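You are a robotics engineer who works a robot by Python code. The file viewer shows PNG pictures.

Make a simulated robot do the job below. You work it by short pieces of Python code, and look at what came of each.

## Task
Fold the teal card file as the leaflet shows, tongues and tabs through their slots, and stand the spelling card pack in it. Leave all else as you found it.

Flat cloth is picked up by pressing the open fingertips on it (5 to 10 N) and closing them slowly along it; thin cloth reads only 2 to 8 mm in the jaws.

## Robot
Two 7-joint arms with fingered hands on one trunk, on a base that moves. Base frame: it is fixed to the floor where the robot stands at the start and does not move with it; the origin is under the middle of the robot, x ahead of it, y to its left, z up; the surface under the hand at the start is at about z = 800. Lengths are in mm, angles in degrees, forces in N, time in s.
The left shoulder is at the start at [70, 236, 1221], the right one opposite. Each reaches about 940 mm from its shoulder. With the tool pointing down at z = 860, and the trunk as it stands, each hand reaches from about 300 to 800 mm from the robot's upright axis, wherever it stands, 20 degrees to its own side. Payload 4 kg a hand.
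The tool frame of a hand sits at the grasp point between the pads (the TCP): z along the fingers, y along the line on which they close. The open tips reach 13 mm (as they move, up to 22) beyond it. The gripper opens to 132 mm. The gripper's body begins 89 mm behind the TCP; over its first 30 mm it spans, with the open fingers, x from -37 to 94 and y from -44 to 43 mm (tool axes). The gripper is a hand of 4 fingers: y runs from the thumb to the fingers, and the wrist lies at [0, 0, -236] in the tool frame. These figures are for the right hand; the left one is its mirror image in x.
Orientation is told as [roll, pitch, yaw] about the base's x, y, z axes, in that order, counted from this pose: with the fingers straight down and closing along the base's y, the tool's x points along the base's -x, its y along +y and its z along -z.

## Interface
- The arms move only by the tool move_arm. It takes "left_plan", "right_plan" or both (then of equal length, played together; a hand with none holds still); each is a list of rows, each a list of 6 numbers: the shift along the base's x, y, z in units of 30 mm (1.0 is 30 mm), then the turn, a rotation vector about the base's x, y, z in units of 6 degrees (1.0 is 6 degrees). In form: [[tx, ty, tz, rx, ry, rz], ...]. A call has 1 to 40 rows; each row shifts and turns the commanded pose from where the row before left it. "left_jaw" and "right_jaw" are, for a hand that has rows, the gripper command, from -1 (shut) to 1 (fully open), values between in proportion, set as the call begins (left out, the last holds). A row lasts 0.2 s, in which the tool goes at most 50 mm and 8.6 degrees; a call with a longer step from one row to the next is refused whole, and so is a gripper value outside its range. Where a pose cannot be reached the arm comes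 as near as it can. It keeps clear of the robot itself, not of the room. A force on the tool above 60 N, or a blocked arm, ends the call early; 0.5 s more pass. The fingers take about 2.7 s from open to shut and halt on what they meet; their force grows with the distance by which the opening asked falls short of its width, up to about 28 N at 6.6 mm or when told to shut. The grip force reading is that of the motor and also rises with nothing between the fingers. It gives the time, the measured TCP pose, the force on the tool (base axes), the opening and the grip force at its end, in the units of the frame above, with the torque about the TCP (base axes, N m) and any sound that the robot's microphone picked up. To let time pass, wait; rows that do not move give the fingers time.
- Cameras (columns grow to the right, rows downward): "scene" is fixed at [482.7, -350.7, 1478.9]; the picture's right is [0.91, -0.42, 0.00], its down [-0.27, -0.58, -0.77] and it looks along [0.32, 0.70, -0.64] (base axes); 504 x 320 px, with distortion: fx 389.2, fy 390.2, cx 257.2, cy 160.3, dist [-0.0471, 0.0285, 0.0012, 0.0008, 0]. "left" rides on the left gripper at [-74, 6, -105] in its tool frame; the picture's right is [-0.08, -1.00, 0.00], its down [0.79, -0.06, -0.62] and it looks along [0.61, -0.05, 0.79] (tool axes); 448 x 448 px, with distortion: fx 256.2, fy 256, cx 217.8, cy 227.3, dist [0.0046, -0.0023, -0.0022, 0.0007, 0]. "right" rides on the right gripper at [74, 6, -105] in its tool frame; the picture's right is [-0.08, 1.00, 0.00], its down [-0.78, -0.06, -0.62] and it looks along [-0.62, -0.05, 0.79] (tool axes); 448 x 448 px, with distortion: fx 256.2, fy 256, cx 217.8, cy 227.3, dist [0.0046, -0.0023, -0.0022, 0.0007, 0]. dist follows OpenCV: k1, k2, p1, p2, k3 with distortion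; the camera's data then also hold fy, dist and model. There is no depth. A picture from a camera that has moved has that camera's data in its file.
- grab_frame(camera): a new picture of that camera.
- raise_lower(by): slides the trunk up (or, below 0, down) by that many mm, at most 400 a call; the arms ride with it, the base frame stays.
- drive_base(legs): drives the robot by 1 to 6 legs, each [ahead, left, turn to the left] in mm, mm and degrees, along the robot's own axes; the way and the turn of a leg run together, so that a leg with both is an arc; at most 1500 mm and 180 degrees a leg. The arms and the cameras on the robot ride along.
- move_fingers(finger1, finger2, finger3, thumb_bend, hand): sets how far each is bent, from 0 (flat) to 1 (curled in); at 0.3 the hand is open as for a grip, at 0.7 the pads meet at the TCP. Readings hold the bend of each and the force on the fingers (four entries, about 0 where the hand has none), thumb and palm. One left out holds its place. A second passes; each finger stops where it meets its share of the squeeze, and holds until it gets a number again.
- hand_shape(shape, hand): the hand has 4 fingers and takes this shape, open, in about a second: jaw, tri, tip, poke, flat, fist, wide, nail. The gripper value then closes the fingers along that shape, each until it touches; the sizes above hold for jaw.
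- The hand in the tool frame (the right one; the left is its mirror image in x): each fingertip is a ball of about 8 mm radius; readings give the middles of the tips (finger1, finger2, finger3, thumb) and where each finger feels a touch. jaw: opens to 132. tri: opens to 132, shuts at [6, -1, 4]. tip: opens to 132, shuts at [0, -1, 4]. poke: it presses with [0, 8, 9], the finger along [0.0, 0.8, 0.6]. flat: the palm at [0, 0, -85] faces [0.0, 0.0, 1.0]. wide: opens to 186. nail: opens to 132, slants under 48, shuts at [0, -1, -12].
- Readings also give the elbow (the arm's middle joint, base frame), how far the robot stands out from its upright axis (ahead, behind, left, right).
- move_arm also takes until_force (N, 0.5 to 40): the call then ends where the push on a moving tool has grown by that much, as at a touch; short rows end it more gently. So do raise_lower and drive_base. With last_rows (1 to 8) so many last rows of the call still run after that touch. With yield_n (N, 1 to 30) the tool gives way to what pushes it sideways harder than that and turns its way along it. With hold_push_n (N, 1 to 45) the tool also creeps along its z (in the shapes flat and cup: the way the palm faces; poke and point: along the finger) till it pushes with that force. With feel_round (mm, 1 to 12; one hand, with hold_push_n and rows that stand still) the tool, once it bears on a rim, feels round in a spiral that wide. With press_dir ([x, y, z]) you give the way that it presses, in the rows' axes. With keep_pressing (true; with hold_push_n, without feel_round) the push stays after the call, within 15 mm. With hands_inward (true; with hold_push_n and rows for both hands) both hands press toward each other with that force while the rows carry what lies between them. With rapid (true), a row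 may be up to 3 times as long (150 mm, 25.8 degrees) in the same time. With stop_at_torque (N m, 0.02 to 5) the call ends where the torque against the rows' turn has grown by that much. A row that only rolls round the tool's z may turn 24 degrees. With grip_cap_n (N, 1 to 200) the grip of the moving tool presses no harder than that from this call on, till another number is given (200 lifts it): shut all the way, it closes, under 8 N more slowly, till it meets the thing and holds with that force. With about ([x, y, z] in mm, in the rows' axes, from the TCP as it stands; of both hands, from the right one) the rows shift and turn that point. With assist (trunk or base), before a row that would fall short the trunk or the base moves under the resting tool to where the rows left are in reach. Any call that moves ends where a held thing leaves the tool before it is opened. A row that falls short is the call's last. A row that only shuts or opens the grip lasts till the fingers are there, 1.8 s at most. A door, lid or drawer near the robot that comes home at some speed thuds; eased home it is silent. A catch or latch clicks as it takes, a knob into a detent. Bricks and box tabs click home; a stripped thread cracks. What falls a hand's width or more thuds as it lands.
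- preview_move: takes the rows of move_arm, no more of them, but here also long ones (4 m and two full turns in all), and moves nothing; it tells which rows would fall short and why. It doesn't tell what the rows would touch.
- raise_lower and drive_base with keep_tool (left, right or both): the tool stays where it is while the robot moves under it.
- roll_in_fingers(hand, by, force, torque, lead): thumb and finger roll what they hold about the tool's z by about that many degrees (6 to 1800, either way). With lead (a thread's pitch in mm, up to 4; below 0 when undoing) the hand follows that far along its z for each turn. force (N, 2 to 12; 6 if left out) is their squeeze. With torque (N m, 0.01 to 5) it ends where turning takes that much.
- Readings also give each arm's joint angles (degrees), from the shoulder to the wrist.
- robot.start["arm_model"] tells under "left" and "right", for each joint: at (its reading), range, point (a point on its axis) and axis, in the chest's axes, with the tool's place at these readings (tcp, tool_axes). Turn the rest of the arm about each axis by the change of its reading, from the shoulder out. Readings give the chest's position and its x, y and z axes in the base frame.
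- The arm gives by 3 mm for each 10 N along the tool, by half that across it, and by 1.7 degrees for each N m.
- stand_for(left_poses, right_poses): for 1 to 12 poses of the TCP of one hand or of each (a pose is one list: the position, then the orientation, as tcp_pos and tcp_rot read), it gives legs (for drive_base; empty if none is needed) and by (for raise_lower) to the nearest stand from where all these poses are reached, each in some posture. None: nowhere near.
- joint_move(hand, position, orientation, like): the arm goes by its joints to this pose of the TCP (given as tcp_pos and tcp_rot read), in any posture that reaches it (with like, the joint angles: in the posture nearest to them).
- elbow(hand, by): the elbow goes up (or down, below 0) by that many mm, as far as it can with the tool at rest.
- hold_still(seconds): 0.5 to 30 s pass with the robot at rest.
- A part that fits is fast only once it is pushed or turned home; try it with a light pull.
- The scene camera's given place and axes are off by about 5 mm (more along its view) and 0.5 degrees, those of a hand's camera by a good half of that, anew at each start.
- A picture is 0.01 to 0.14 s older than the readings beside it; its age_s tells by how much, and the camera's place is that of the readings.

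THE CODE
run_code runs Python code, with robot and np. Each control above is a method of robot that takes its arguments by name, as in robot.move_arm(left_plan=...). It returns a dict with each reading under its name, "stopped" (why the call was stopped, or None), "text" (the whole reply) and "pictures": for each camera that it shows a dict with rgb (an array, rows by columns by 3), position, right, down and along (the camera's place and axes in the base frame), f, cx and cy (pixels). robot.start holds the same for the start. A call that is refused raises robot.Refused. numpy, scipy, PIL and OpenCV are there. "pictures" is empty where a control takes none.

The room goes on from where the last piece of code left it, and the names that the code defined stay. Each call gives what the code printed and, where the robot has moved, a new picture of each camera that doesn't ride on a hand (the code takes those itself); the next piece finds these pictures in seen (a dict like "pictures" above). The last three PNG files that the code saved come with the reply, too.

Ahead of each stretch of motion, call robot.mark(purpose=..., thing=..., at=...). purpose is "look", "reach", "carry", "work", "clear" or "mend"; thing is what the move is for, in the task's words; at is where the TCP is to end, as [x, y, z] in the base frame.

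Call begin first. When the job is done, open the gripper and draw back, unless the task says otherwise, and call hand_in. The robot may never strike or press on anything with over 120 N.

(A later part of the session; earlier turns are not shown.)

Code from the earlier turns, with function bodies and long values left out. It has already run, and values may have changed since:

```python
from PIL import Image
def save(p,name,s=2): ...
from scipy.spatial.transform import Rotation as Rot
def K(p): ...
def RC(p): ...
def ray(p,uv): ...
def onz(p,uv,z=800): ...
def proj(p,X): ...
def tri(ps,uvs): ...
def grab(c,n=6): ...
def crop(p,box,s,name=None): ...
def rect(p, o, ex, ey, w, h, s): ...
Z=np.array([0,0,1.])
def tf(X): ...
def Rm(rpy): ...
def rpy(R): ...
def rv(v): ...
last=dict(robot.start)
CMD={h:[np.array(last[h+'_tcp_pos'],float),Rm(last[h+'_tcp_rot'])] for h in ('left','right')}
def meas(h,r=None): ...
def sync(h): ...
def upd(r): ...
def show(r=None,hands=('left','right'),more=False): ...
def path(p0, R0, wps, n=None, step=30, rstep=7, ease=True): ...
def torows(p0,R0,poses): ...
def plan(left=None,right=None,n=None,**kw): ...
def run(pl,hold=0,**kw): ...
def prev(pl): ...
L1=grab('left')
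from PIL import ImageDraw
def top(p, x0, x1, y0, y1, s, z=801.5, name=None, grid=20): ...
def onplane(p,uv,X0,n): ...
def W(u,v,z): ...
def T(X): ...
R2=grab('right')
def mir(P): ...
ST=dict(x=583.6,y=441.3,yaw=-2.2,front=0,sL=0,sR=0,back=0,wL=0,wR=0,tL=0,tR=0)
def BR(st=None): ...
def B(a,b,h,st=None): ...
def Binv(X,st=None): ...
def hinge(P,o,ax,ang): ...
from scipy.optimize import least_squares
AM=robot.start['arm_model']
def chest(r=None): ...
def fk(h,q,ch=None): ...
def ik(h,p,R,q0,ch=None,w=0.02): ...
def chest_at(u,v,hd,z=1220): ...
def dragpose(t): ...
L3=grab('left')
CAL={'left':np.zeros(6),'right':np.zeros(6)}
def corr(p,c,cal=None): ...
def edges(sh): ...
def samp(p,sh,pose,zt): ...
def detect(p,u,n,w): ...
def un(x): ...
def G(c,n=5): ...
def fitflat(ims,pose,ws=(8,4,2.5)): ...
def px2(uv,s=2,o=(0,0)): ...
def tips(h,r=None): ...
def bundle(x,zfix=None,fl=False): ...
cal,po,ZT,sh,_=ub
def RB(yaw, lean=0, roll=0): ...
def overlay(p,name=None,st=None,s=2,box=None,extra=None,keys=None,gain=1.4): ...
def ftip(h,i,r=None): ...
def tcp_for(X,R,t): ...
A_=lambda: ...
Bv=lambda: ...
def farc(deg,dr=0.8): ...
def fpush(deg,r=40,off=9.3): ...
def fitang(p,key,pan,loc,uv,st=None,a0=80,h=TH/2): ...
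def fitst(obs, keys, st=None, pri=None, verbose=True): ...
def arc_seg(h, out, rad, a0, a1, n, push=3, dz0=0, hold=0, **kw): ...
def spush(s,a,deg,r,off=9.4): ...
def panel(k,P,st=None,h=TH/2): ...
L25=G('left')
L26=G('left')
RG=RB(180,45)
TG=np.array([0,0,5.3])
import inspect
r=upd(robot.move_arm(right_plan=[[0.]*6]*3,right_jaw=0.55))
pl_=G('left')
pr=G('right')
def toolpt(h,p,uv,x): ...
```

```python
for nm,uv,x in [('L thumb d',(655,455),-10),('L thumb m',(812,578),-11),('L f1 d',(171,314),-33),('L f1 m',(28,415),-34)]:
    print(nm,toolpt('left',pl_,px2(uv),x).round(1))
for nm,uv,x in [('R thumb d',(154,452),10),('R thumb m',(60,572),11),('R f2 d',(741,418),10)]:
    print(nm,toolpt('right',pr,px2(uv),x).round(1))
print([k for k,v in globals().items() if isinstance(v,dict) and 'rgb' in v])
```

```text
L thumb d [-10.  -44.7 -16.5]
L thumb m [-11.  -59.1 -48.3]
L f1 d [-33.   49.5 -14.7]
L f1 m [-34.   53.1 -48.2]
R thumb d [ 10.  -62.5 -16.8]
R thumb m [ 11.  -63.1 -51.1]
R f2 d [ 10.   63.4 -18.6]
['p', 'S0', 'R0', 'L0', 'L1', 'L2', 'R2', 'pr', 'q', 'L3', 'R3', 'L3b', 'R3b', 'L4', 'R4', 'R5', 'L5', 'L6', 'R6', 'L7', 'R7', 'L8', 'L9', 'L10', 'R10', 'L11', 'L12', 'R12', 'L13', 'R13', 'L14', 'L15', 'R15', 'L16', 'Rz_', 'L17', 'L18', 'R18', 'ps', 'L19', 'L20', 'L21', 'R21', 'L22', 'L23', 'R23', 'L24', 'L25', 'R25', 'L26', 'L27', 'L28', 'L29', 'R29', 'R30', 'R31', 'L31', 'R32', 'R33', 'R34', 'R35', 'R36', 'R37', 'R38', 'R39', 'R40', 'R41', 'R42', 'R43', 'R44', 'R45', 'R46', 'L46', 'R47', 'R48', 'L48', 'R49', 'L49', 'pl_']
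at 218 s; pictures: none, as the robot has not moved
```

```python
PC=np.array([928,476,850.])
names=[k for k,v in globals().items() if isinstance(v,dict) and 'rgb' in v and k not in('p','q')]
ims=[]
for k in names:
    p_=globals()[k]; c=(PC-p_['position'])@RC(p_).T
    if c[2]<=0: continue
    uv=proj(p_,PC)[0]
    H,Wd=p_['rgb'].shape[:2]
    if 0<uv[0]<Wd and 0<uv[1]<H and np.hypot(c[0],c[1])<1.4*c[2]:
        print(k,uv.round(),round(np.linalg.norm(c)),np.round(p_['position']))
        im=crop(p_,(int(uv[0])-50,int(uv[1])-50,int(uv[0])+50,int(uv[1])+50),3); ImageDraw.Draw(im).text((3,3),k,fill=(255,0,0)); ims.append(im)
n=len(ims); cols=5; M=Image.new('RGB',(300*cols,300*((n+cols-1)//cols)))
for i,im in enumerate(ims): M.paste(im,(300*(i%cols),300*(i//cols)))
M.save('m.png')
```

```text
S0 [278. 121.] 1130 [ 483. -351. 1479.]
L1 [223. 373.] 542 [ 429.  435. 1056.]
L2 [220. 373.] 539 [ 432.  436. 1057.]
R2 [252. 299.] 478 [ 596.  278. 1131.]
L3 [223. 370.] 527 [ 453.  384. 1058.]
ps [278. 121.] 1130 [ 483. -351. 1479.]
L25 [331. 201.] 542 [402. 429. 973.]
L26 [351. 227.] 490 [457. 466. 983.]
at 218 s; pictures: m.png
```

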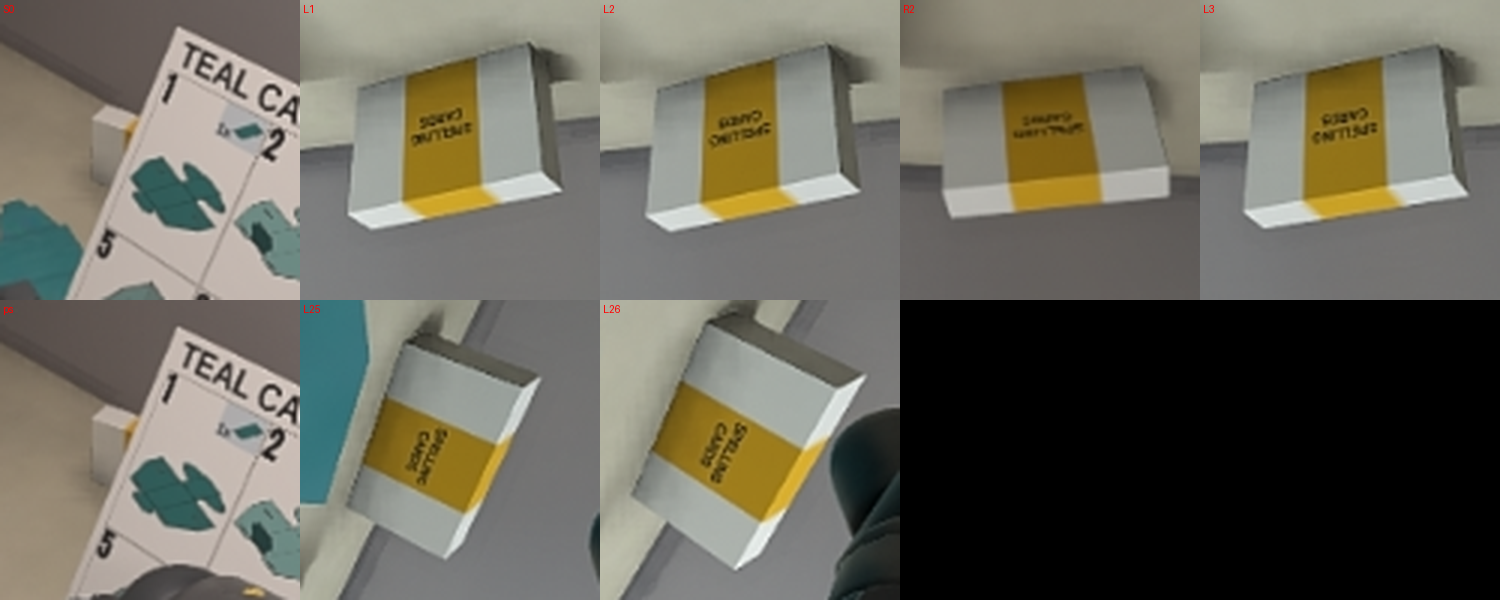

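```python
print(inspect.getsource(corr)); print(CAL)
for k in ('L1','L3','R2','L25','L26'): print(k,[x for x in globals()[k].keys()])
def org(k):
    uv=proj(globals()[k],PC)[0]; return (int(uv[0])-50,int(uv[1])-50)
# corner ids: (sl, st, top): sl +1 = left end (+v), st -1 = near face
OB=[('L1',(-1,-1,0),(59,86)),('L1',(1,-1,0),(231,42)),('L1',(-1,-1,1),(48,213)),('L1',(1,-1,1),(242,172)),('L1',(-1,1,1),(71,230)),('L1',(1,1,1),(263,190)),
    ('L3',(-1,-1,0),(56,85)),('L3',(1,-1,0),(238,43)),('L3',(-1,-1,1),(44,210)),('L3',(1,-1,1),(251,175)),('L3',(-1,1,1),(63,229)),('L3',(1,1,1),(269,195)),
    ('R2',(-1,-1,0),(44,89)),('R2',(1,-1,0),(242,66)),('R2',(-1,-1,1),(43,190)),('R2',(1,-1,1),(269,167)),('R2',(-1,1,1),(51,218)),('R2',(1,1,1),(270,197)),
    ('L25',(1,-1,0),(105,43)),('L25',(-1,-1,0),(47,207)),('L25',(1,-1,1),(223,86)),('L25',(1,1,1),(241,77)),('L25',(-1,-1,1),(145,259)),
    ('L26',(1,-1,0),(106,21)),('L26',(-1,-1,0),(32,195)),('L26',(1,-1,1),(241,87)),('L26',(1,1,1),(266,74)),('L26',(-1,-1,1),(135,270))]
def pk(x,c):
    cx,cy,yaw,L_,T_,H_=x; e=np.array([np.cos(np.radians(yaw)),np.sin(np.radians(yaw)),0]); n_=np.array([e[1],-e[0],0])
    return np.array([cx,cy,ZT])+e*c[0]*L_/2+n_*c[1]*T_/2+np.array([0,0,H_*c[2]])
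def fpk(x,ob): return np.concatenate([proj(globals()[k],pk(x,c))[0]-px2(uv,3,org(k)) for k,c,uv in ob])
for sel in (('L1','L3'),('R2',),('L25','L26'),('L1','L3','R2','L25','L26')):
    ob=[o for o in OB if o[0] in sel]
    s=least_squares(fpk,[928,476,121,125,26,78],args=(ob,)); print(sel,s.x.round(1),np.abs(s.fun).max().round(1),s.fun.std().round(2))
```

```text
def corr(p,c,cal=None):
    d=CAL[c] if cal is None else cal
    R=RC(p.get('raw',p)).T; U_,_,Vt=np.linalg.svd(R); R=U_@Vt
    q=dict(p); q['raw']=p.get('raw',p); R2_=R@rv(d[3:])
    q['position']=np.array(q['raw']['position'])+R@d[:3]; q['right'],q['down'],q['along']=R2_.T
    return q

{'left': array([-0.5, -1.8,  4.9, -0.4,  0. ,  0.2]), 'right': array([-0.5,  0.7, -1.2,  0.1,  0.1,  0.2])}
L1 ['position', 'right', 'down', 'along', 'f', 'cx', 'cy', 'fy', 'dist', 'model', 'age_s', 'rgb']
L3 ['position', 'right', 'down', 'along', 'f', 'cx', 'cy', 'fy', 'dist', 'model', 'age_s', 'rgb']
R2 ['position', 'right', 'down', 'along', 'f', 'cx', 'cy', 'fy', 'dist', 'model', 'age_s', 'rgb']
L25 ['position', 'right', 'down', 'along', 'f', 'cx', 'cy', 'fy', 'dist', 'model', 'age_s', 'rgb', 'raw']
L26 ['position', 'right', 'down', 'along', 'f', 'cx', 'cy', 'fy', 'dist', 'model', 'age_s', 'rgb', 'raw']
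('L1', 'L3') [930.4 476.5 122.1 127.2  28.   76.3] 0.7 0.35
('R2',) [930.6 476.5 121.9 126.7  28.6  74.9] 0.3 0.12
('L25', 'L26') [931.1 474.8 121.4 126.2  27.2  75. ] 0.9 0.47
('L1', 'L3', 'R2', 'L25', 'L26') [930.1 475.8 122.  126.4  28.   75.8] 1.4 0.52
at 218 s; pictures: none, as the robot has not moved
```

```python
L1c,L3c,R2c=corr(L1,'left'),corr(L3,'left'),corr(R2,'right')
def fpk2(x,ob):
    m={'L1':L1c,'L3':L3c,'R2':R2c,'L25':L25,'L26':L26}
    return np.concatenate([proj(m[k],pk(x,c))[0]-px2(uv,3,org(k)) for k,c,uv in ob])
s=least_squares(fpk2,[928,476,121,125,26,78],args=(OB,)); PK=s.x.copy(); print(PK.round(1),s.fun.std().round(2), T(np.array([PK[0],PK[1],ZT])))
LEAN=25
RBOX=RB(90,0,LEAN)
def RPK(): return rv([0,0,PK[2]-(ST['yaw']+180)])@RBOX
TP=np.array([0,-1,4.5])
GZ=PK[5]-11
pg=tcp_for(np.array([PK[0],PK[1],ZT+GZ]),RPK(),TP); pb=tcp_for(B(66.5,0,GZ+1.7),RBOX,TP)
print(pg,rpy(RPK()),pb,rpy(RBOX))
poses=[list(pg)+list(rpy(RPK())),list(pg+[0,0,100])+list(rpy(RPK())),list(pb)+list(rpy(RBOX)),list(pb+[0,0,130])+list(rpy(RBOX))]
print(robot.stand_for(left_poses=[[float(v) for v in p_] for p_ in poses])['text'])
cp,cR=chest(); q0=last['left_joint angles']
bp=np.array([227.1,-24.4,0])
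for turn in (0,-8,-12,-16,-22):
    Rz=rv([0,0,turn]); ch=(bp+Rz@(cp-bp),Rz@cR)
    q=q0
    for nm,p_,R_ in (('above box',pb+[0,0,130],RBOX),('above pack',pg+[0,0,100],RPK()),('pack',pg,RPK()),('box',pb,RBOX)):
        q,e=ik('left',p_,R_,q,ch); pts=fk('left',q,ch)[2]
        print(turn,nm,q.round(),round(e,1),'elbow',T(pts[3]).round(),'wrist',T(pts[5]).round())
print(AM['left']['range'])
```

```text
[930.5 475.4 121.9 126.3  28.   75.5] 0.44 [1031.2  168.2  800.3]
[928.3 475.2 868.9] [  0.  -25.   31.9] [571.8 431.4 870.6] [  0.  -25.   20.5]
legs: [[0.0, -75.0, 0.0], [0.0, 0.0, -30.0]]
by: -100.0
0 above box [ 120.   49. -116.  126.  -65.   -8. -117.] 0.0 elbow [ 374.  447. 1345.] wrist [ 576.  231. 1215.]
0 above pack [  94.  -14. -147.   16.  -42.   36. -121.] 16.7 elbow [ 567.  138. 1233.] wrist [ 906.  150. 1176.]
0 pack [  85.  -14. -147.   14.  -36.   28. -119.] 23.3 elbow [ 563.  140. 1175.] wrist [ 896.  152. 1075.]
0 box [ 102.   48. -121.  121.  -53.  -25. -125.] 0.0 elbow [ 403.  449. 1271.] wrist [ 577.  231. 1085.]
-8 above box [ 124.   62. -118.  132.  -70.  -10. -116.] 0.0 elbow [ 387.  460. 1326.] wrist [ 576.  231. 1215.]
-8 above pack [  98.   -4. -143.   24.  -49.   33. -124.] 0.4 elbow [ 601.  145. 1256.] wrist [ 932.  145. 1183.]
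-8 pack [  86.   -6. -147.   15.  -41.   32. -121.] 2.9 elbow [ 598.  134. 1182.] wrist [ 928.  145. 1082.]
-8 box [ 101.   62. -119.  127.  -57.  -28. -126.] 0.0 elbow [ 410.  462. 1254.] wrist [ 577.  231. 1085.]
-12 above box [ 126.   68. -120.  135.  -73.  -10. -115.] 0.0 elbow [ 391.  465. 1312.] wrist [ 577.  231. 1215.]
-12 above pack [ 100.    7. -126.   32.  -58.   17. -133.] 0.1 elbow [ 616.  176. 1272.] wrist [ 932.  144. 1183.]
-12 pack [  88.    3. -126.   22.  -52.   16. -135.] 0.1 elbow [ 618.  155. 1201.] wrist [ 932.  144. 1083.]
-12 box [  95.   70. -112.  129.  -60.  -30. -127.] 0.0 elbow [ 407.  468. 1235.] wrist [ 577.  231. 1085.]
-16 above box [ 129.   75. -121.  138.  -77.  -11. -115.] 0.1 elbow [ 395.  468. 1293.] wrist [ 577.  231. 1215.]
-16 above pack [ 101.   17. -121.   43.  -60.    9. -132.] 0.1 elbow [ 626.  207. 1283.] wrist [ 932.  144. 1183.]
-16 pack [  90.   15. -116.   36.  -54.    4. -136.] 0.0 elbow [ 631.  197. 1217.] wrist [ 932.  144. 1083.]
-16 box [  91.   77. -108.  132.  -62.  -31. -127.] 0.0 elbow [ 406.  470. 1226.] wrist [ 577.  231. 1085.]
-22 above box [ 151.   86. -138.  142.  -84.  -11. -116.] 0.4 elbow [ 400.  469. 1261.] wrist [ 577.  231. 1215.]
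-22 above pack [ 104.   29. -121.   55.  -61.    5. -129.] 0.0 elbow [ 638.  236. 1296.] wrist [ 932.  144. 1183.]
-22 pack [  92.   29. -115.   50.  -55.   -2. -132.] 0.0 elbow [ 646.  231. 1229.] wrist [ 932.  144. 1083.]
-22 box [  88.   88. -105.  135.  -62.  -32. -129.] 0.0 elbow [ 402.  469. 1224.] wrist [ 577.  231. 1085.]
[[-66.0, 170.0], [-23.0, 147.0], [-147.0, 147.0], [2.0, 144.0], [-84.0, 84.0], [-115.0, 115.0], [-172.0, 172.0]]
at 218 s; pictures: scene
```

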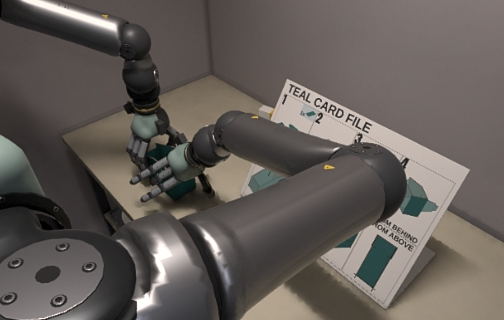

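```python
RV=RB(180,20)
WPS=[(tcp_for(B(172,0.8,112),RG,TG),RG),(tcp_for(B(235,0,170),RV,TG),RV)]
pl=plan(right=WPS,step=28)
sync('left'); pl['left']=[(CMD['left'][0].copy(),CMD['left'][1].copy())]*len(pl['right'])
prev(pl)
robot.mark(purpose='clear',thing='teal card file',at=WPS[-1][0].tolist())
r=run(pl,left_jaw=0.15); show(r,more=True)
pl_=G('left'); pr=G('right')
overlay(pl_,'l.png',s=2,gain=1.8); overlay(pr,'r.png',s=2,gain=1.6)
```

```text
every row is in reach
left fingertips at the last pose, as now bent (base frame): [[524.0, 459.0, 842.0], [532.0, 438.0, 843.0], [539.0, 416.0, 842.0], [603.0, 465.0, 845.0]]
right fingertips at the last pose, as now bent (base frame): [[545.0, 211.0, 979.0], [577.0, 252.0, 971.0], [531.0, 251.0, 994.0], [689.0, 293.0, 972.0]]
t 219.9 stopped: None
left [567.3 450.8 848.6] [  0.4   0.1 110.7] F [0.1 0.3 0.2] w 105.9 ff [0.1, 0.0, 0.0, 0.0, 0.0, 0.0] elbow [ 317.1  522.9 1274. ] v401 err [-1.   0.  -2.5]
   tips [[-23.2, 61.0, 6.4], [0.0, 61.0, 4.7], [22.7, 61.5, 5.9], [0.2, -63.2, 3.6]] bend [0.38, 0.38, 0.38, 0.38] q [101.6, 35.4, -120.1, 96.9, -65.8, 6.7, -40.9]
right [634.5 271.4 976.7] [ -0.5 -19.8 110.4] F [0.2 0.1 0.1] w 100.7 ff [0.1, 0.0, 0.1, 0.0, 0.0, 0.0] elbow [ 740.8 -104.4 1301.3] v-326 err [ 1.  -0.1  1.4]
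   tips [[22.6, 103.5, -12.0], [0.2, 58.7, 5.6], [-22.6, 102.0, -12.5], [-0.1, -60.6, 4.4]] bend [0.01, 0.39, 0.01, 0.39] q [103.0, 23.3, -98.6, 106.8, -63.4, 7.4, 8.1]
  | left joints allow a turn about the tool's z of: [140.0, -220.0]
  | right joints allow a turn about the tool's z of: [170.0, -190.0]
at 220 s; pictures: scene, l.png, r.png
```

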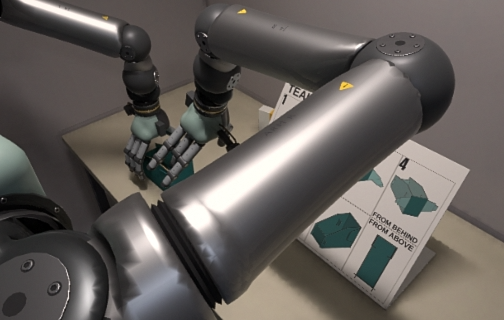

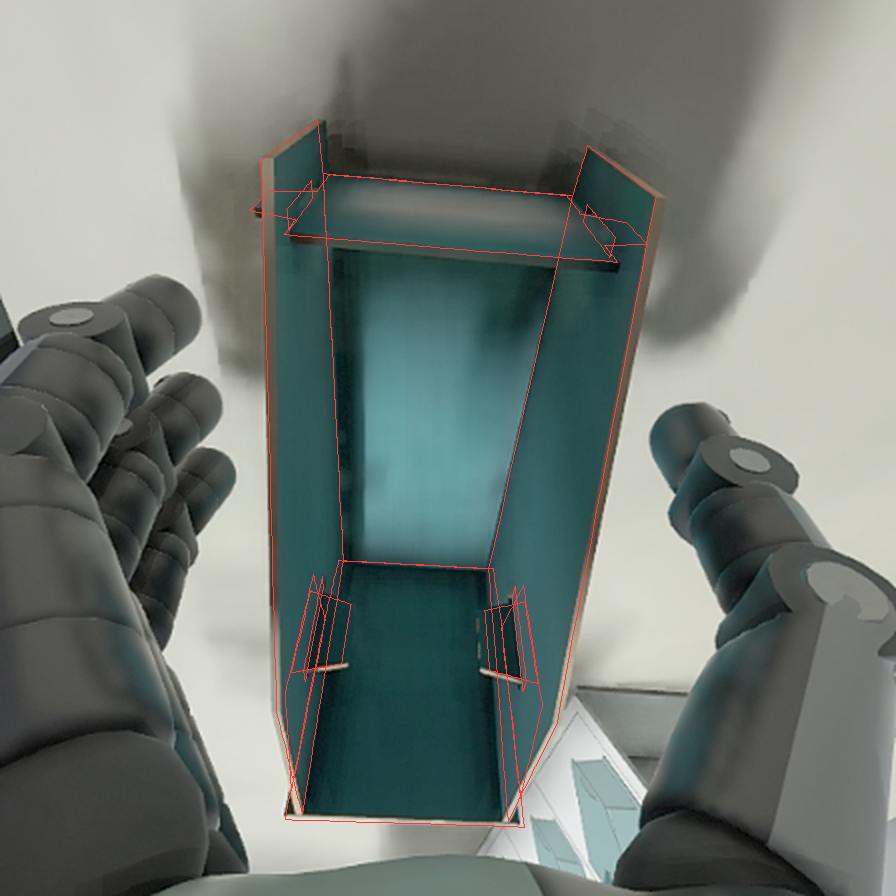

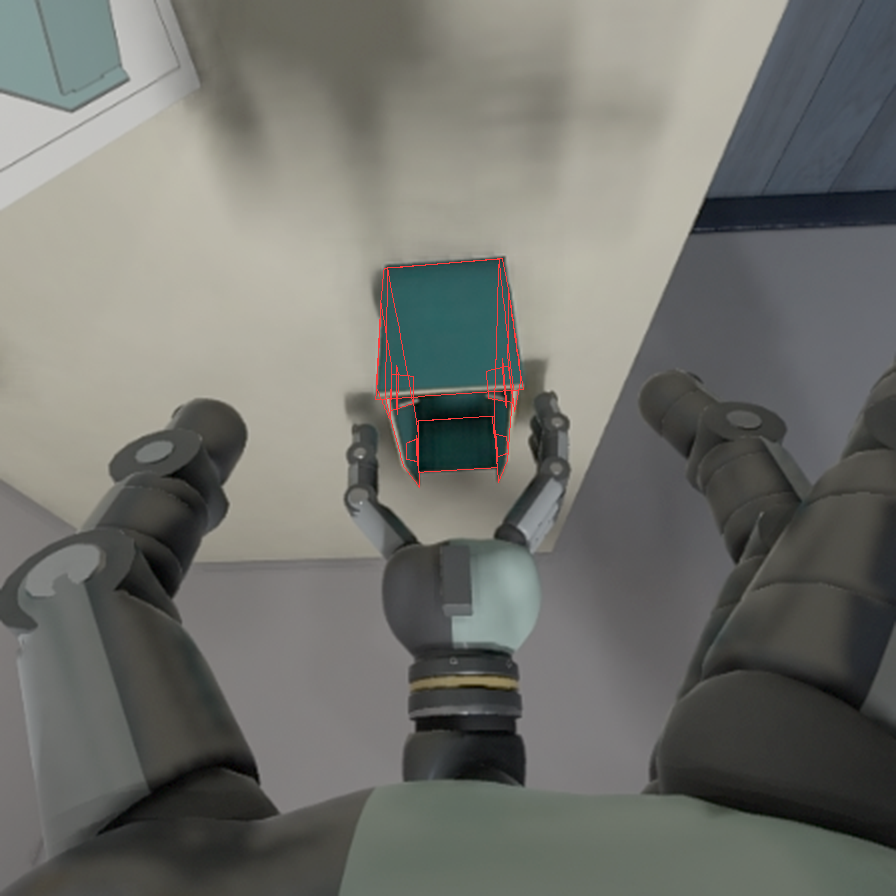

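```python
sync('left'); TURN=-17
bp=np.array([227.1,-24.4,0]); Rz=rv([0,0,-TURN])
nrm=np.array([np.cos(np.radians(PK[2]-90)),np.sin(np.radians(PK[2]-90)),0])
pre=pg-nrm*55+[0,0,115]
pre0=bp+Rz@(pre-bp); R0_=Rz@RPK()
p0,R0l=CMD['left']
WPS=[(p0+[0,0,75],R0l),(p0+np.array([15,15,125]),rv([0,0,-5])@R0l),(pre0,R0_)]
pl=plan(left=WPS,step=32,rstep=7)
print(len(pl['left']),pre0,T(pre0),rpy(R0_)); r=prev(pl)
q=last['left_joint angles']
for p_,R_ in pl['left'][::3]+[pl['left'][-1]]:
    q,e=ik('left',p_,R_,q); pts=fk('left',q)[2]; print(q.round(),round(e,1),T(pts[3]).round())
```

```text
15 [715.4 617.  983.9] [869.8 368.8 983.9] [  0.  -25.   48.9]
every row is in reach
left fingertips at the last pose, as now bent (base frame): [[685.0, 676.0, 988.0], [671.0, 660.0, 979.0], [658.0, 644.0, 968.0], [764.0, 577.0, 980.0]]
[ 103.   35. -120.   97.  -67.    8.  -41.] 0.0 [ 460.  401. 1280.]
[ 115.   34. -123.   98.  -69.   18.  -42.] 0.0 [ 447.  393. 1342.]
[ 118.   29. -126.   89.  -69.   19.  -62.] 0.0 [ 460.  368. 1363.]
[ 115.   27. -126.   80.  -68.   12.  -85.] 0.0 [ 475.  358. 1351.]
[ 110.   27. -122.   71.  -65.    4. -111.] 0.0 [ 483.  360. 1327.]
[ 107.   28. -118.   68.  -64.    1. -122.] 0.0 [ 485.  364. 1313.]
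at 220 s; pictures: scene
```

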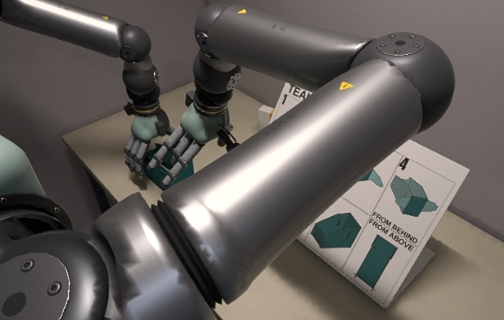

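```python
robot.mark(purpose='reach',thing='spelling card pack',at=pre.tolist())
r=run(pl,left_jaw=0.42); show(r)
La=G('left'); Ra=G('right')
r=upd(robot.drive_base(legs=[[0,0,TURN]])); sync('left'); sync('right'); show(r,more=True)
print([l for l in r['text'].split('\n') if l.startswith(('robot x','chest'))])
Lb=G('left'); Rb=G('right')
def pkov(p,name,x=None,s=2,box=None,gain=1.2,extra=None):
    x=PK if x is None else x
    box=box or (0,0,p['rgb'].shape[1],p['rgb'].shape[0])
    im=overlay(p,None,s=s,box=box,keys=[],gain=gain,extra=extra); d=ImageDraw.Draw(im)
    C=[(i,j,k) for i in(-1,1) for j in(-1,1) for k in(0,1)]
    for c1 in C:
        for c2 in C:
            if c1<c2 and sum(a!=b for a,b in zip(c1,c2))==1:
                Y=np.linspace(pk(x,c1),pk(x,c2),10); d.line([tuple(u) for u in (proj(p,Y)+.5-np.array(box[:2]))*s-.5],fill=(255,0,0),width=1)
    im.save(name)
pkov(Lb,'l.png'); overlay(Ra,'ra.png',s=2); overlay(Rb,'rb.png',s=2)
```

```text
t 223.2 stopped: None
left [715.  618.1 985.9] [ -0.3 -25.1  48.7] F [-0.1  0.7 -0.5] w 131.9 ff [0.1, 0.0, 0.0, 0.1, 0.1, 0.0] elbow [ 346.   489.3 1335.3] v360 err [-0.4  1.1  2. ]
right [634.  271.6 976.4] [ -0.5 -19.8 110.4] F [ 0.1  0.9 -0.2] w 100.7 ff [0.0, 0.1, 0.1, 0.1, 0.0, 0.0] elbow [ 739.8 -105.  1299. ] v-326 err [0.5 0.1 1.1]
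  | left joints allow a turn about the tool's z of: [60.0, -310.0]
t 224.7 stopped: None
left [879.  448.3 984.3] [ -0.3 -25.1  32. ] F [ 0.2  0.4 -0.1] w 131.9 ff [0.0, 0.0, 0.0, 0.1, 0.0, 0.1] elbow [ 489.4  430.5 1332.4] v260 err [0. 0. 0.]
   tips [[-22.4, 73.9, 6.3], [-0.1, 73.9, 4.6], [22.4, 73.9, 5.0], [0.2, -76.5, 3.4]] bend [0.3, 0.3, 0.3, 0.28] q [112.1, 26.7, -126.2, 71.0, -58.8, 4.7, -117.3]
right [700.6 140.3 976.2] [ -0.5 -19.8  93.5] F [0.  0.7 0.8] w 100.7 ff [0.0, 0.1, 0.0, 0.0, 0.0, 0.0] elbow [ 694.  -251.5 1299.5] v-452 err [0. 0. 0.]
   tips [[22.6, 103.5, -12.0], [0.2, 58.7, 5.6], [-22.6, 102.0, -12.5], [-0.1, -60.6, 4.4]] bend [0.01, 0.39, 0.01, 0.39] q [103.0, 23.2, -98.5, 106.9, -63.5, 7.4, 8.2]
['robot x, y, heading: [222.8, -23.6, 15.2]', 'chest position: [229.6, -19.4, 1230.8]', 'chest axes: [[0.9651, 0.262, -0.0043], [-0.262, 0.9651, -0.0013], [0.0038, 0.0023, 1.0]]']
at 225 s; pictures: scene, l.png, ra.png, rb.png
```

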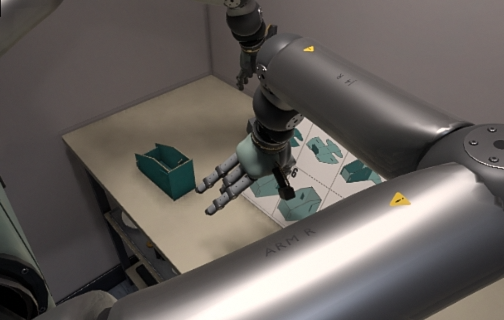

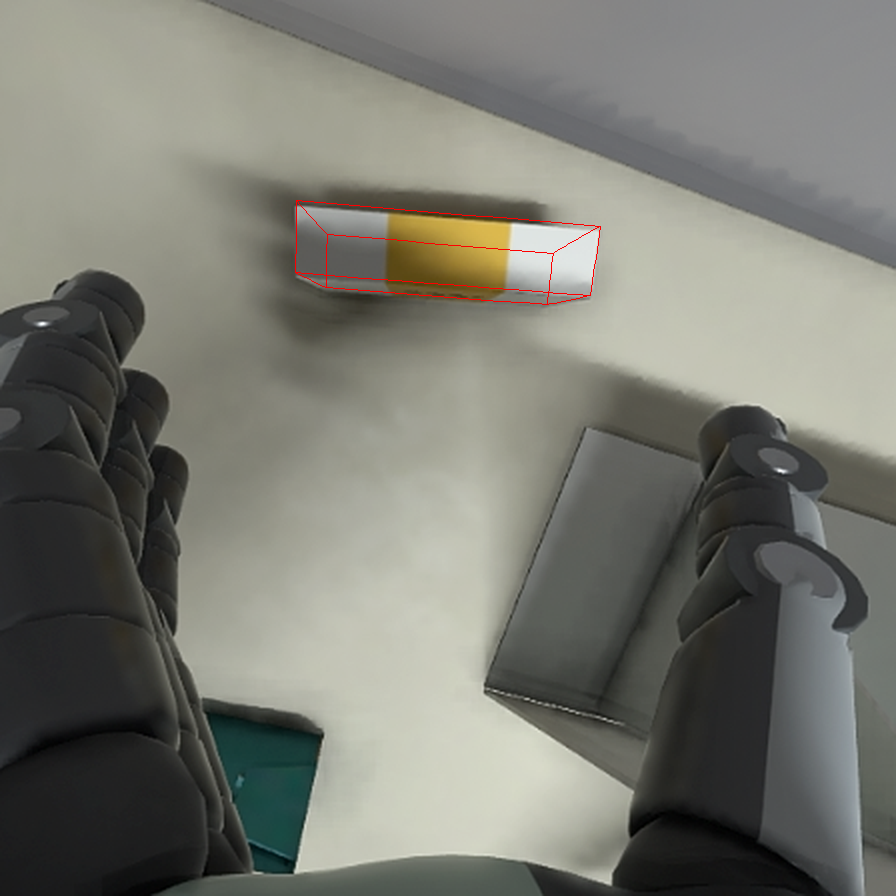

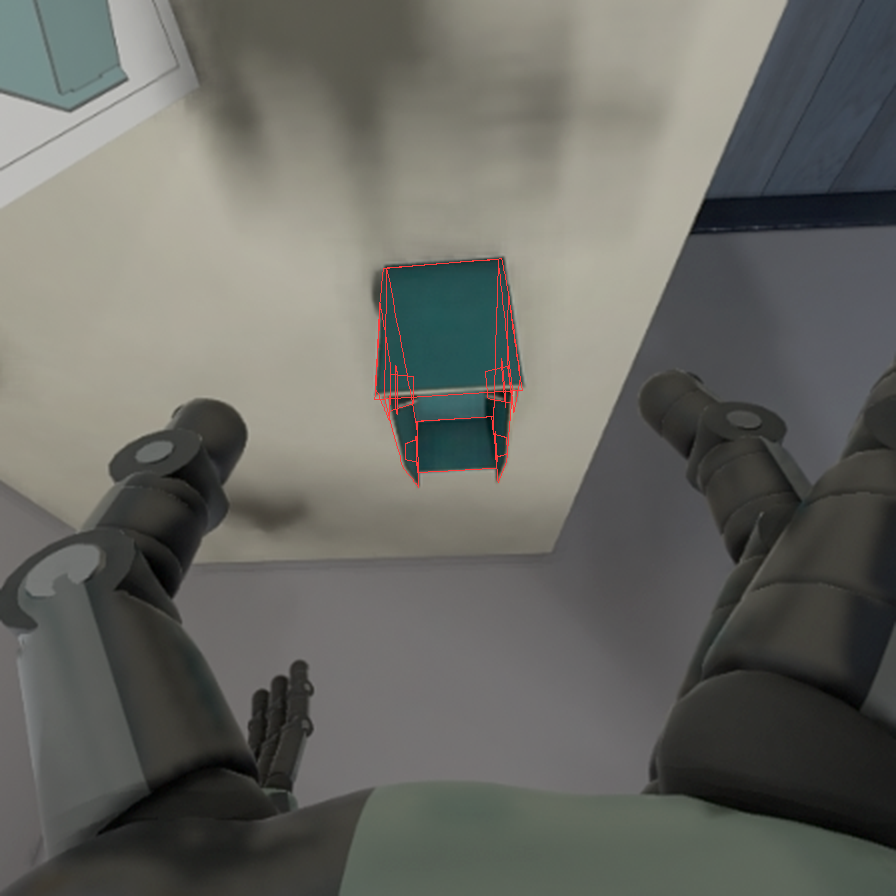

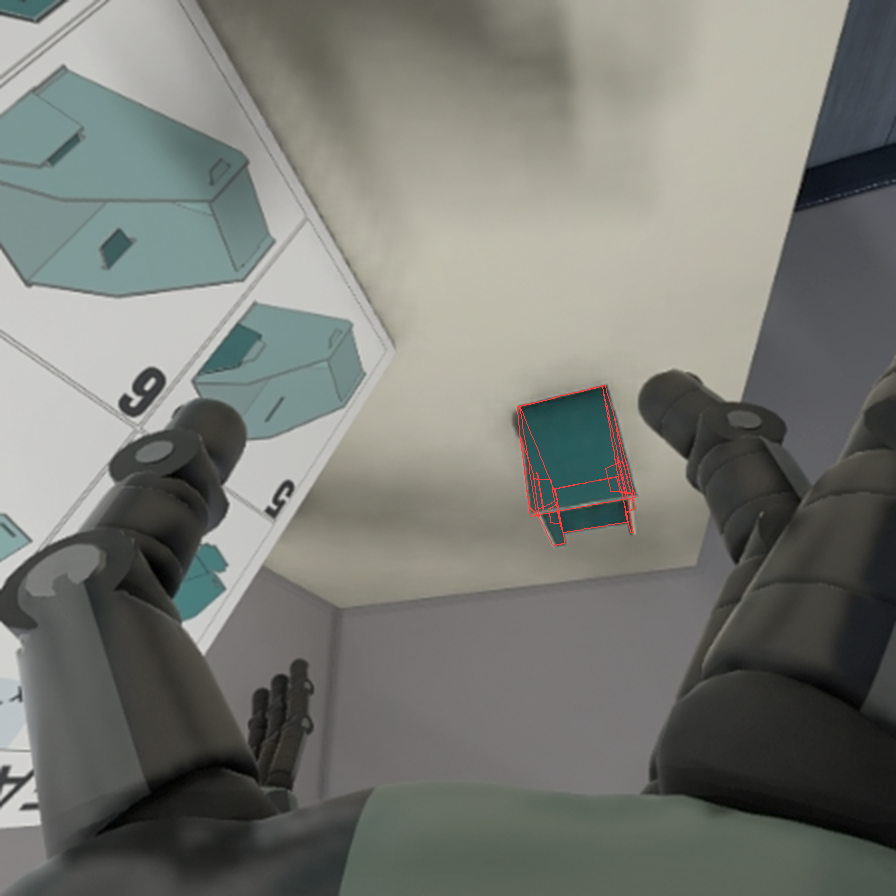

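```python
obL=[((1,1,1),(297,203)),((-1,1,1),(600,227)),((-1,-1,1),(590,297)),((1,-1,1),(296,277))]
def fL(x): 
    y=np.r_[x,PK[5]]; return np.concatenate([proj(Lb,pk(y,c))[0]-px2(uv) for c,uv in obL])
s=least_squares(fL,PK[:5]); print(s.x.round(1),s.fun.round(1)); PK2=np.r_[s.x,PK[5]]
PK=PK2.copy()
pg=tcp_for(np.array([PK[0],PK[1],ZT+GZ]),RPK(),TP)
robot.mark(purpose='reach',thing='spelling card pack',at=pg.tolist())
r=upd(robot.hand_shape(shape='tip',hand='left')); show(r,hands=('left',),more=True)
WPS=[(pg+[0,0,60]-nrm*8,RPK()),(pg+[0,0,26],RPK())]
pl=plan(left=WPS,step=22); prev(pl)
r=run(pl,left_jaw=1.0,hold=1); show(r,hands=('left',),more=True)
Lc=G('left'); pkov(Lc,'l.png',extra=tips('left'))
e_=np.array([np.cos(np.radians(PK[2])),np.sin(np.radians(PK[2])),0])
def Pinv(X): d=np.array(X)-[PK[0],PK[1],ZT]; return np.array([d@e_,d@nrm,d[2]])
print([Pinv(t).round(1) for t in tips('left')])
```

```text
[929.7 474.9 122.2 126.   28.4] [-0.2  0.1 -0.2 -0.1  0.2  0.2  0.3 -0.2]
t 225.6 stopped: None
left [879.3 447.6 983.5] [ -0.3 -25.1  32. ] F [ 0.8 -0.6  0.2] w 131.7 ff [0.1, 0.1, 0.0, 0.0, 0.1, 0.1] elbow [ 489.4  430.5 1332.4] v260 err [ 0.3 -0.7 -0.8]
   tips [[-23.1, 96.5, -7.2], [-0.1, 73.9, 4.6], [23.0, 100.4, -9.5], [0.2, -76.5, 3.4]] bend [0.07, 0.3, 0.03, 0.24] q [112.1, 26.8, -126.2, 71.0, -58.8, 4.7, -117.3]
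every row is in reach
left fingertips at the last pose, as now bent (base frame): [[892.0, 565.0, 911.0], [890.0, 538.0, 891.0], [853.0, 546.0, 895.0], [970.0, 411.0, 892.0]]
t 228.0 stopped: None
left [929.1 473.7 896. ] [  0.  -25.2  32.4] F [-0.4  1.  -0.7] w 131.7 ff [0.0, 0.0, 0.0, 0.0, 0.1, 0.0] elbow [ 533.6  392.3 1250.9] v210 err [ 1.5 -1.1  1.1]
   tips [[-23.2, 101.8, -12.2], [-0.1, 73.9, 4.6], [24.1, 102.7, -12.4], [0.2, -76.5, 3.4]] bend [0.01, 0.3, 0.01, 0.29] q [97.9, 18.1, -125.7, 46.7, -52.9, 7.9, -126.3]
  | left joints allow a turn about the tool's z of: [60.0, -360.0]
[array([101.1,  13.7, 116.6]), array([73.2,  0.2, 91.6]), array([101.9, -29.2,  96.7]), array([-77.2,   0.8,  92.5])]
at 228 s; pictures: scene, l.png
```

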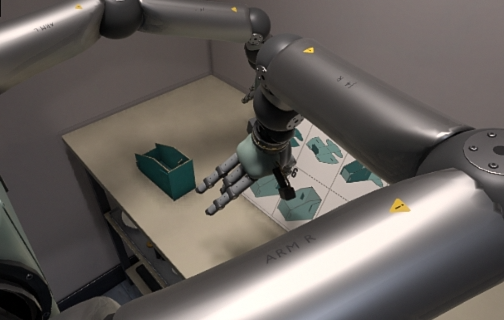

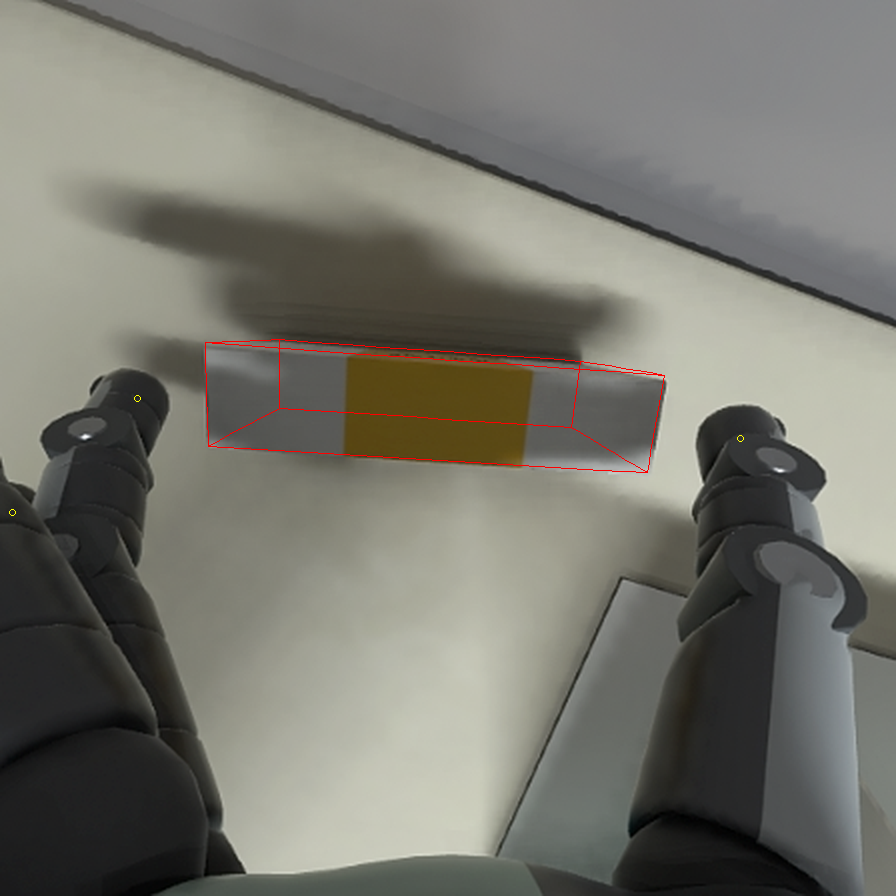

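```python
sh=e_*1.6-nrm*0.4
WPS=[(pg+sh+[0,0,20],RPK()),(pg+sh+[0,0,-1],RPK())]
pl=plan(left=WPS,n=5)
r=run(pl,until_force=4); show(r,hands=('left',))
print([Pinv(t).round(1) for t in tips('left')])
Ld=G('left'); pkov(Ld,'l0.png',extra=tips('left'))
tp=[Pinv(t) for t in tips('left')]
if not r['stopped'] and abs(tp[1][1])<3.5 and abs(tp[3][1])<3.5:
    r=upd(robot.move_arm(left_plan=[[0.]*6]*5,left_jaw=0.6,grip_cap_n=14)); show(r,hands=('left',),more=True)
    print([Pinv(t).round(1) for t in tips('left')]); print([l for l in r['text'].split('\n') if l.startswith('left_touch')])
    Le=G('left'); pkov(Le,'l.png',extra=tips('left'))
```

```text
t 229.7 stopped: None
left [926.2 474.7 871.1] [  0.  -25.2  32.4] F [ 0.  -0.7 -0.2] w 131.7 ff [0.1, 0.0, 0.1, 0.0, 1.0, 0.0] elbow [ 536.3  389.3 1234.6] v207 err [-0.2 -1.2  3.2]
  | left joints allow a turn about the tool's z of: [60.0, -360.0]
[array([103.5,  11.7,  91.7]), array([75.6, -1.7, 66.7]), array([104.3, -31.1,  71.8]), array([-75.6,  -1.1,  67.6])]
t 231.6 stopped: None
left [927.6 474.3 869.7] [  0.3 -25.2  32.4] F [-0.4 -1.1  0.3] w 125.6 ff [0.0, 13.7, 0.1, 0.1, 13.9, 0.1] elbow [ 536.8  393.2 1234.6] v210 err [ 1.2 -1.6  1.8]
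   tips [[-23.1, 87.2, 0.3], [-0.4, 67.8, 6.0], [23.2, 84.5, 1.1], [0.5, -72.3, 3.8]] bend [0.16, 0.34, 0.19, 0.31] q [95.1, 17.5, -126.2, 45.1, -50.9, 7.3, -126.3]
  | left joints allow a turn about the tool's z of: [60.0, -360.0]
[array([87.9, 17.9, 79.4]), array([68.4,  0. , 64.5]), array([ 85. , -23.6,  58.9]), array([-71.7,  -0.1,  65.4])]
['left_touch: [-, [0.1, 62.4, -0.4], -, [-0.1, -63.9, -9.2]]']
at 232 s; pictures: scene, l0.png, l.png
```

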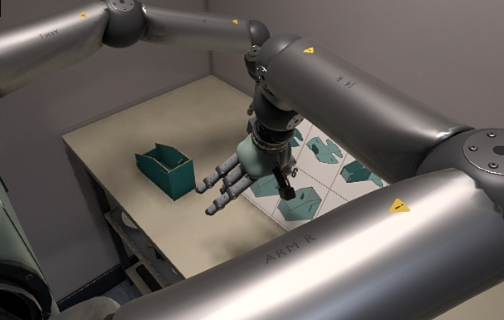

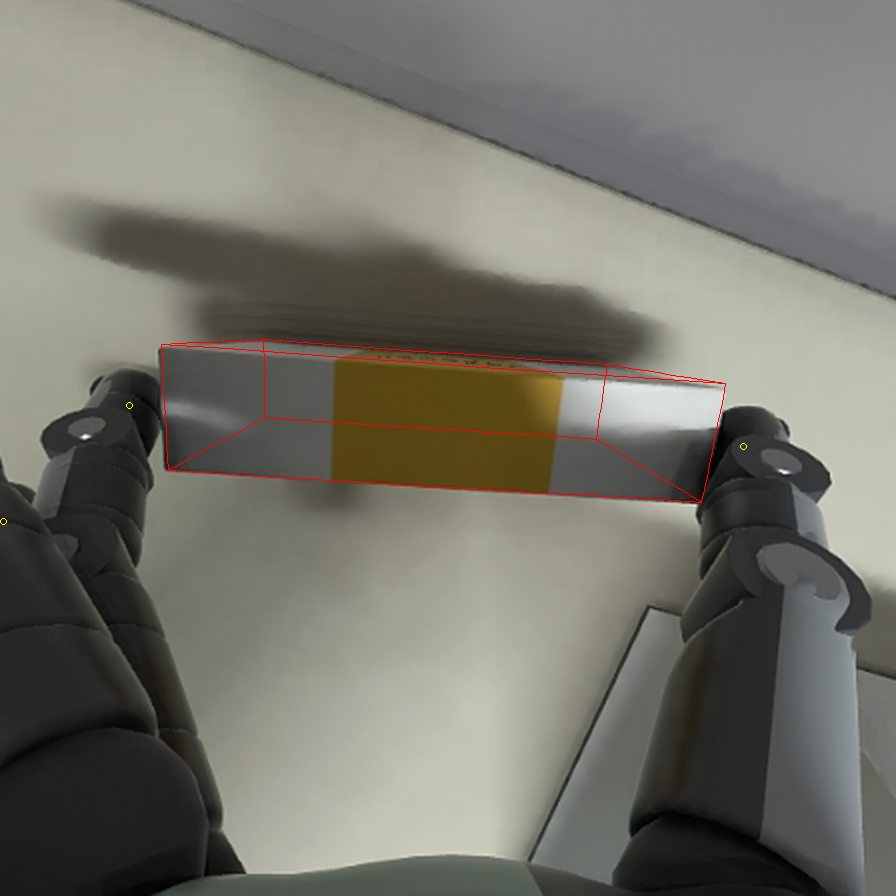

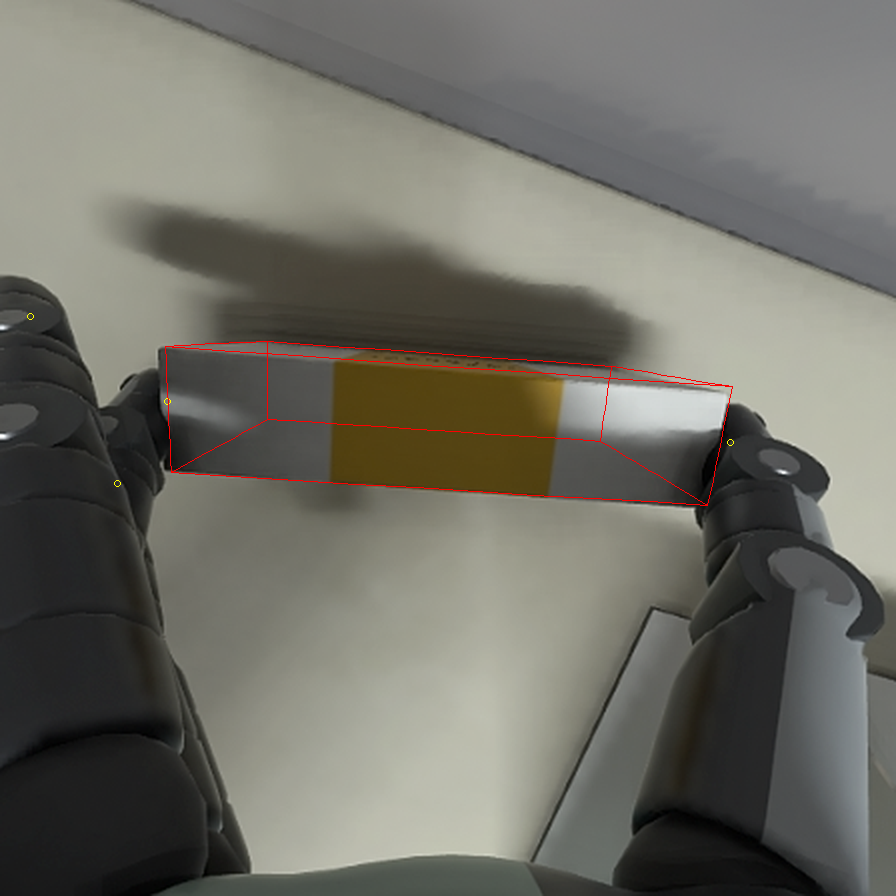

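```python
pm,Rm_=meas('left')
# pack pose in the tool frame from the picture
def packT(x): # x: t(3), rotvec(3) relative to nominal, in pack axes
    return x
Rp=np.c_[e_,-nrm,Z] if False else None
obE=[((1,1,1),(159,348)),((-1,1,1),(727,392)),((-1,-1,1),(702,505)),((1,-1,1),(167,471))]
def fE(x): 
    y=np.r_[x[:3],PK[3],PK[4],x[3]]; return np.concatenate([proj(Le,pk(y,c))[0]-px2(uv) for c,uv in obE])
s=least_squares(fE,np.r_[PK[:3],PK[5]]); print(s.x.round(1),s.fun.round(1))
PKg=np.r_[s.x[:3],PK[3:]]
CORN={c:Rm_.T@(pk(PKg,c)-pm) for c in [(i,j,k) for i in(-1,1) for j in(-1,1) for k in(0,1)]}
robot.mark(purpose='carry',thing='spelling card pack',at=pb.tolist())
p0,R0l=CMD['left']
pl=plan(left=[(p0+[0,0,40],R0l)],n=5)
r=run(pl,hold=2); show(r,hands=('left',),more=True); print(r['left_mean force'],r['left_touch'])
Lf=G('left')
def heldov(p,name,s=2,box=None,gain=1.3,keys=[],st=None):
    P_,R_=meas('left'); box=box or (0,0,p['rgb'].shape[1],p['rgb'].shape[0])
    im=overlay(p,None,st=st,s=s,box=box,keys=keys,gain=gain); d=ImageDraw.Draw(im)
    for c1 in CORN:
        for c2 in CORN:
            if c1<c2 and sum(a!=b for a,b in zip(c1,c2))==1:
                Y=np.linspace(CORN[c1],CORN[c2],10)@R_.T+P_; d.line([tuple(u) for u in (proj(p,Y)+.5-np.array(box[:2]))*s-.5],fill=(0,0,255),width=1)
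    im.save(name)
heldov(Lf,'l.png')
```

```text
[928.7 475.7 121.9  75.3] [ 0.7 -0.8 -0.3 -1.3 -0.1  1.3 -0.3  0.9]
t 233.0 stopped: None
left [926.6 476.6 910.1] [  0.1 -25.2  32.4] F [ 0.8 -0.6 -2.2] w 126.4 ff [0.1, 14.4, 0.1, 0.0, 14.1, 0.0] elbow [ 530.6  396.2 1258.3] v215 err [0.2 0.7 2.2]
   tips [[-23.1, 87.2, 0.3], [-0.4, 67.8, 6.0], [22.9, 79.5, 3.9], [0.8, -72.7, 3.8]] bend [0.16, 0.34, 0.25, 0.3] q [99.2, 18.5, -125.6, 47.3, -53.9, 8.4, -126.5]
  | left joints allow a turn about the tool's z of: [60.0, -360.0]
[-0.07, -0.01, -1.53] [None, [0.2, 61.6, -0.3], None, [-0.3, -64.5, -6.9]]
at 233 s; pictures: scene, l.png
```

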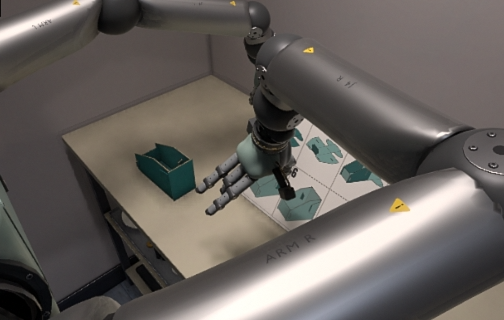

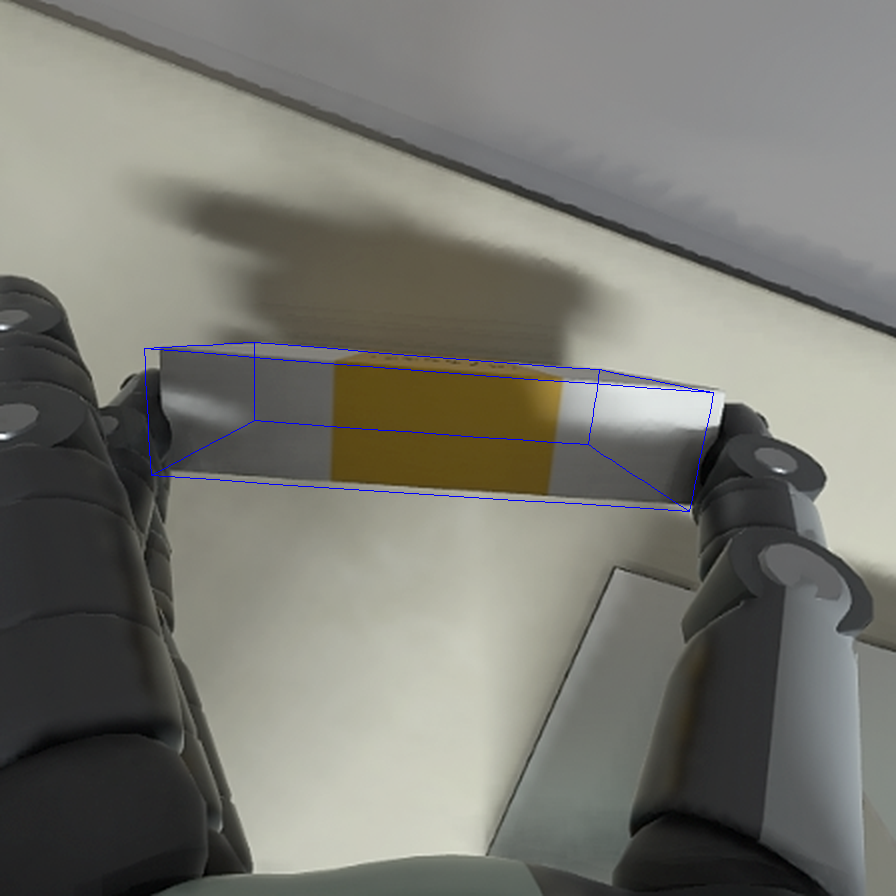

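```python
# the tool pose that belongs to a picture, from the camera's own pose
CAMT=np.array([-74,6,-105.]); 
def toolof(p):
    raw=p.get('raw',p); Rc=RC(raw).T; U_,_,Vt=np.linalg.svd(Rc); Rc=U_@Vt
    R_=Rc@MOUNT.T; return np.array(raw['position'])-R_@CAMT,R_
Ms=[]
for p_ in (Lf,):
    P_,R_=meas('left'); Ms.append(R_.T@RC(p_['raw']).T); print(R_.T@(np.array(p_['raw']['position'])-P_))
M0=np.array([[-0.08,-1.0,0.0],[0.79,-0.06,-0.62],[0.61,-0.05,0.79]]).T; U_,_,Vt=np.linalg.svd(M0); M0=U_@Vt
U_,_,Vt=np.linalg.svd(Ms[0]); MOUNT=U_@Vt; print(np.degrees(Rot.from_matrix(MOUNT@M0.T).as_rotvec()))
Pe,Re=toolof(Le)
CORN={c:Re.T@(pk(PKg,c)-Pe) for c in CORN}
PCEN=np.mean([CORN[c] for c in CORN if c[2]==0],0); print('bottom centre in tool',PCEN.round(1))
RBOX=rv([0,0,(ST['yaw']+180)-PK[2]])@CMD['left'][1]
pab=tcp_for(B(72,0,112),RBOX,PCEN)
p0,R0l=CMD['left']
mid=W(*(T(p0)*0.55+T(pab)*0.45+np.array([0,18,0]))); mid[2]=pab[2]+4
WPS=[(p0+np.array([-25,0,45]),R0l),(mid,rv([0,0,-5])@R0l),(pab,RBOX)]
pl=plan(left=WPS,step=28); print(len(pl['left']),pab); prev(pl)
q=last['left_joint angles']
for p_,R_ in pl['left'][::3]+[pl['left'][-1]]:
    q,e=ik('left',p_,R_,q); pts=fk('left',q)[2]; print(q.round(),round(e,1),T(pts[3]).round(),T(pts[5]).round(),T(p_).round())
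```

```text
[ -74.5    4.8 -103.9]
[-0.   0.2  0. ]
bottom centre in tool [28.  -1.7 63.1]
16 [574.1 427.1 981.3]
every row is in reach
left fingertips at the last pose, as now bent (base frame): [[564.0, 515.0, 992.0], [553.0, 491.0, 976.0], [529.0, 494.0, 968.0], [602.0, 359.0, 978.0]]
[  97.   21. -117.   46.  -58.    4. -132.] 0.0 [ 628.  220. 1251.] [ 926.  147. 1130.] [1023.  171.  916.]
[ 104.   33. -114.   69.  -64.   -3. -127.] 0.0 [ 598.  290. 1288.] [ 875.  164. 1175.] [972. 187. 961.]
[ 111.   46. -115.   91.  -66.   -7. -123.] 0.0 [ 548.  359. 1306.] [ 797.  190. 1193.] [896. 208. 979.]
[ 118.   57. -118.  110.  -69.  -10. -119.] 0.0 [ 496.  407. 1309.] [ 717.  207. 1198.] [816. 220. 984.]
[ 124.   68. -120.  127.  -73.  -12. -116.] 0.0 [ 442.  444. 1297.] [ 636.  218. 1197.] [735. 226. 983.]
[ 128.   76. -122.  138.  -77.  -13. -115.] 0.1 [ 400.  466. 1278.] [ 577.  227. 1196.] [677. 231. 981.]
[ 129.   76. -122.  138.  -77.  -13. -115.] 0.1 [ 400.  466. 1278.] [ 577.  227. 1196.] [677. 231. 981.]
at 233 s; pictures: scene
```

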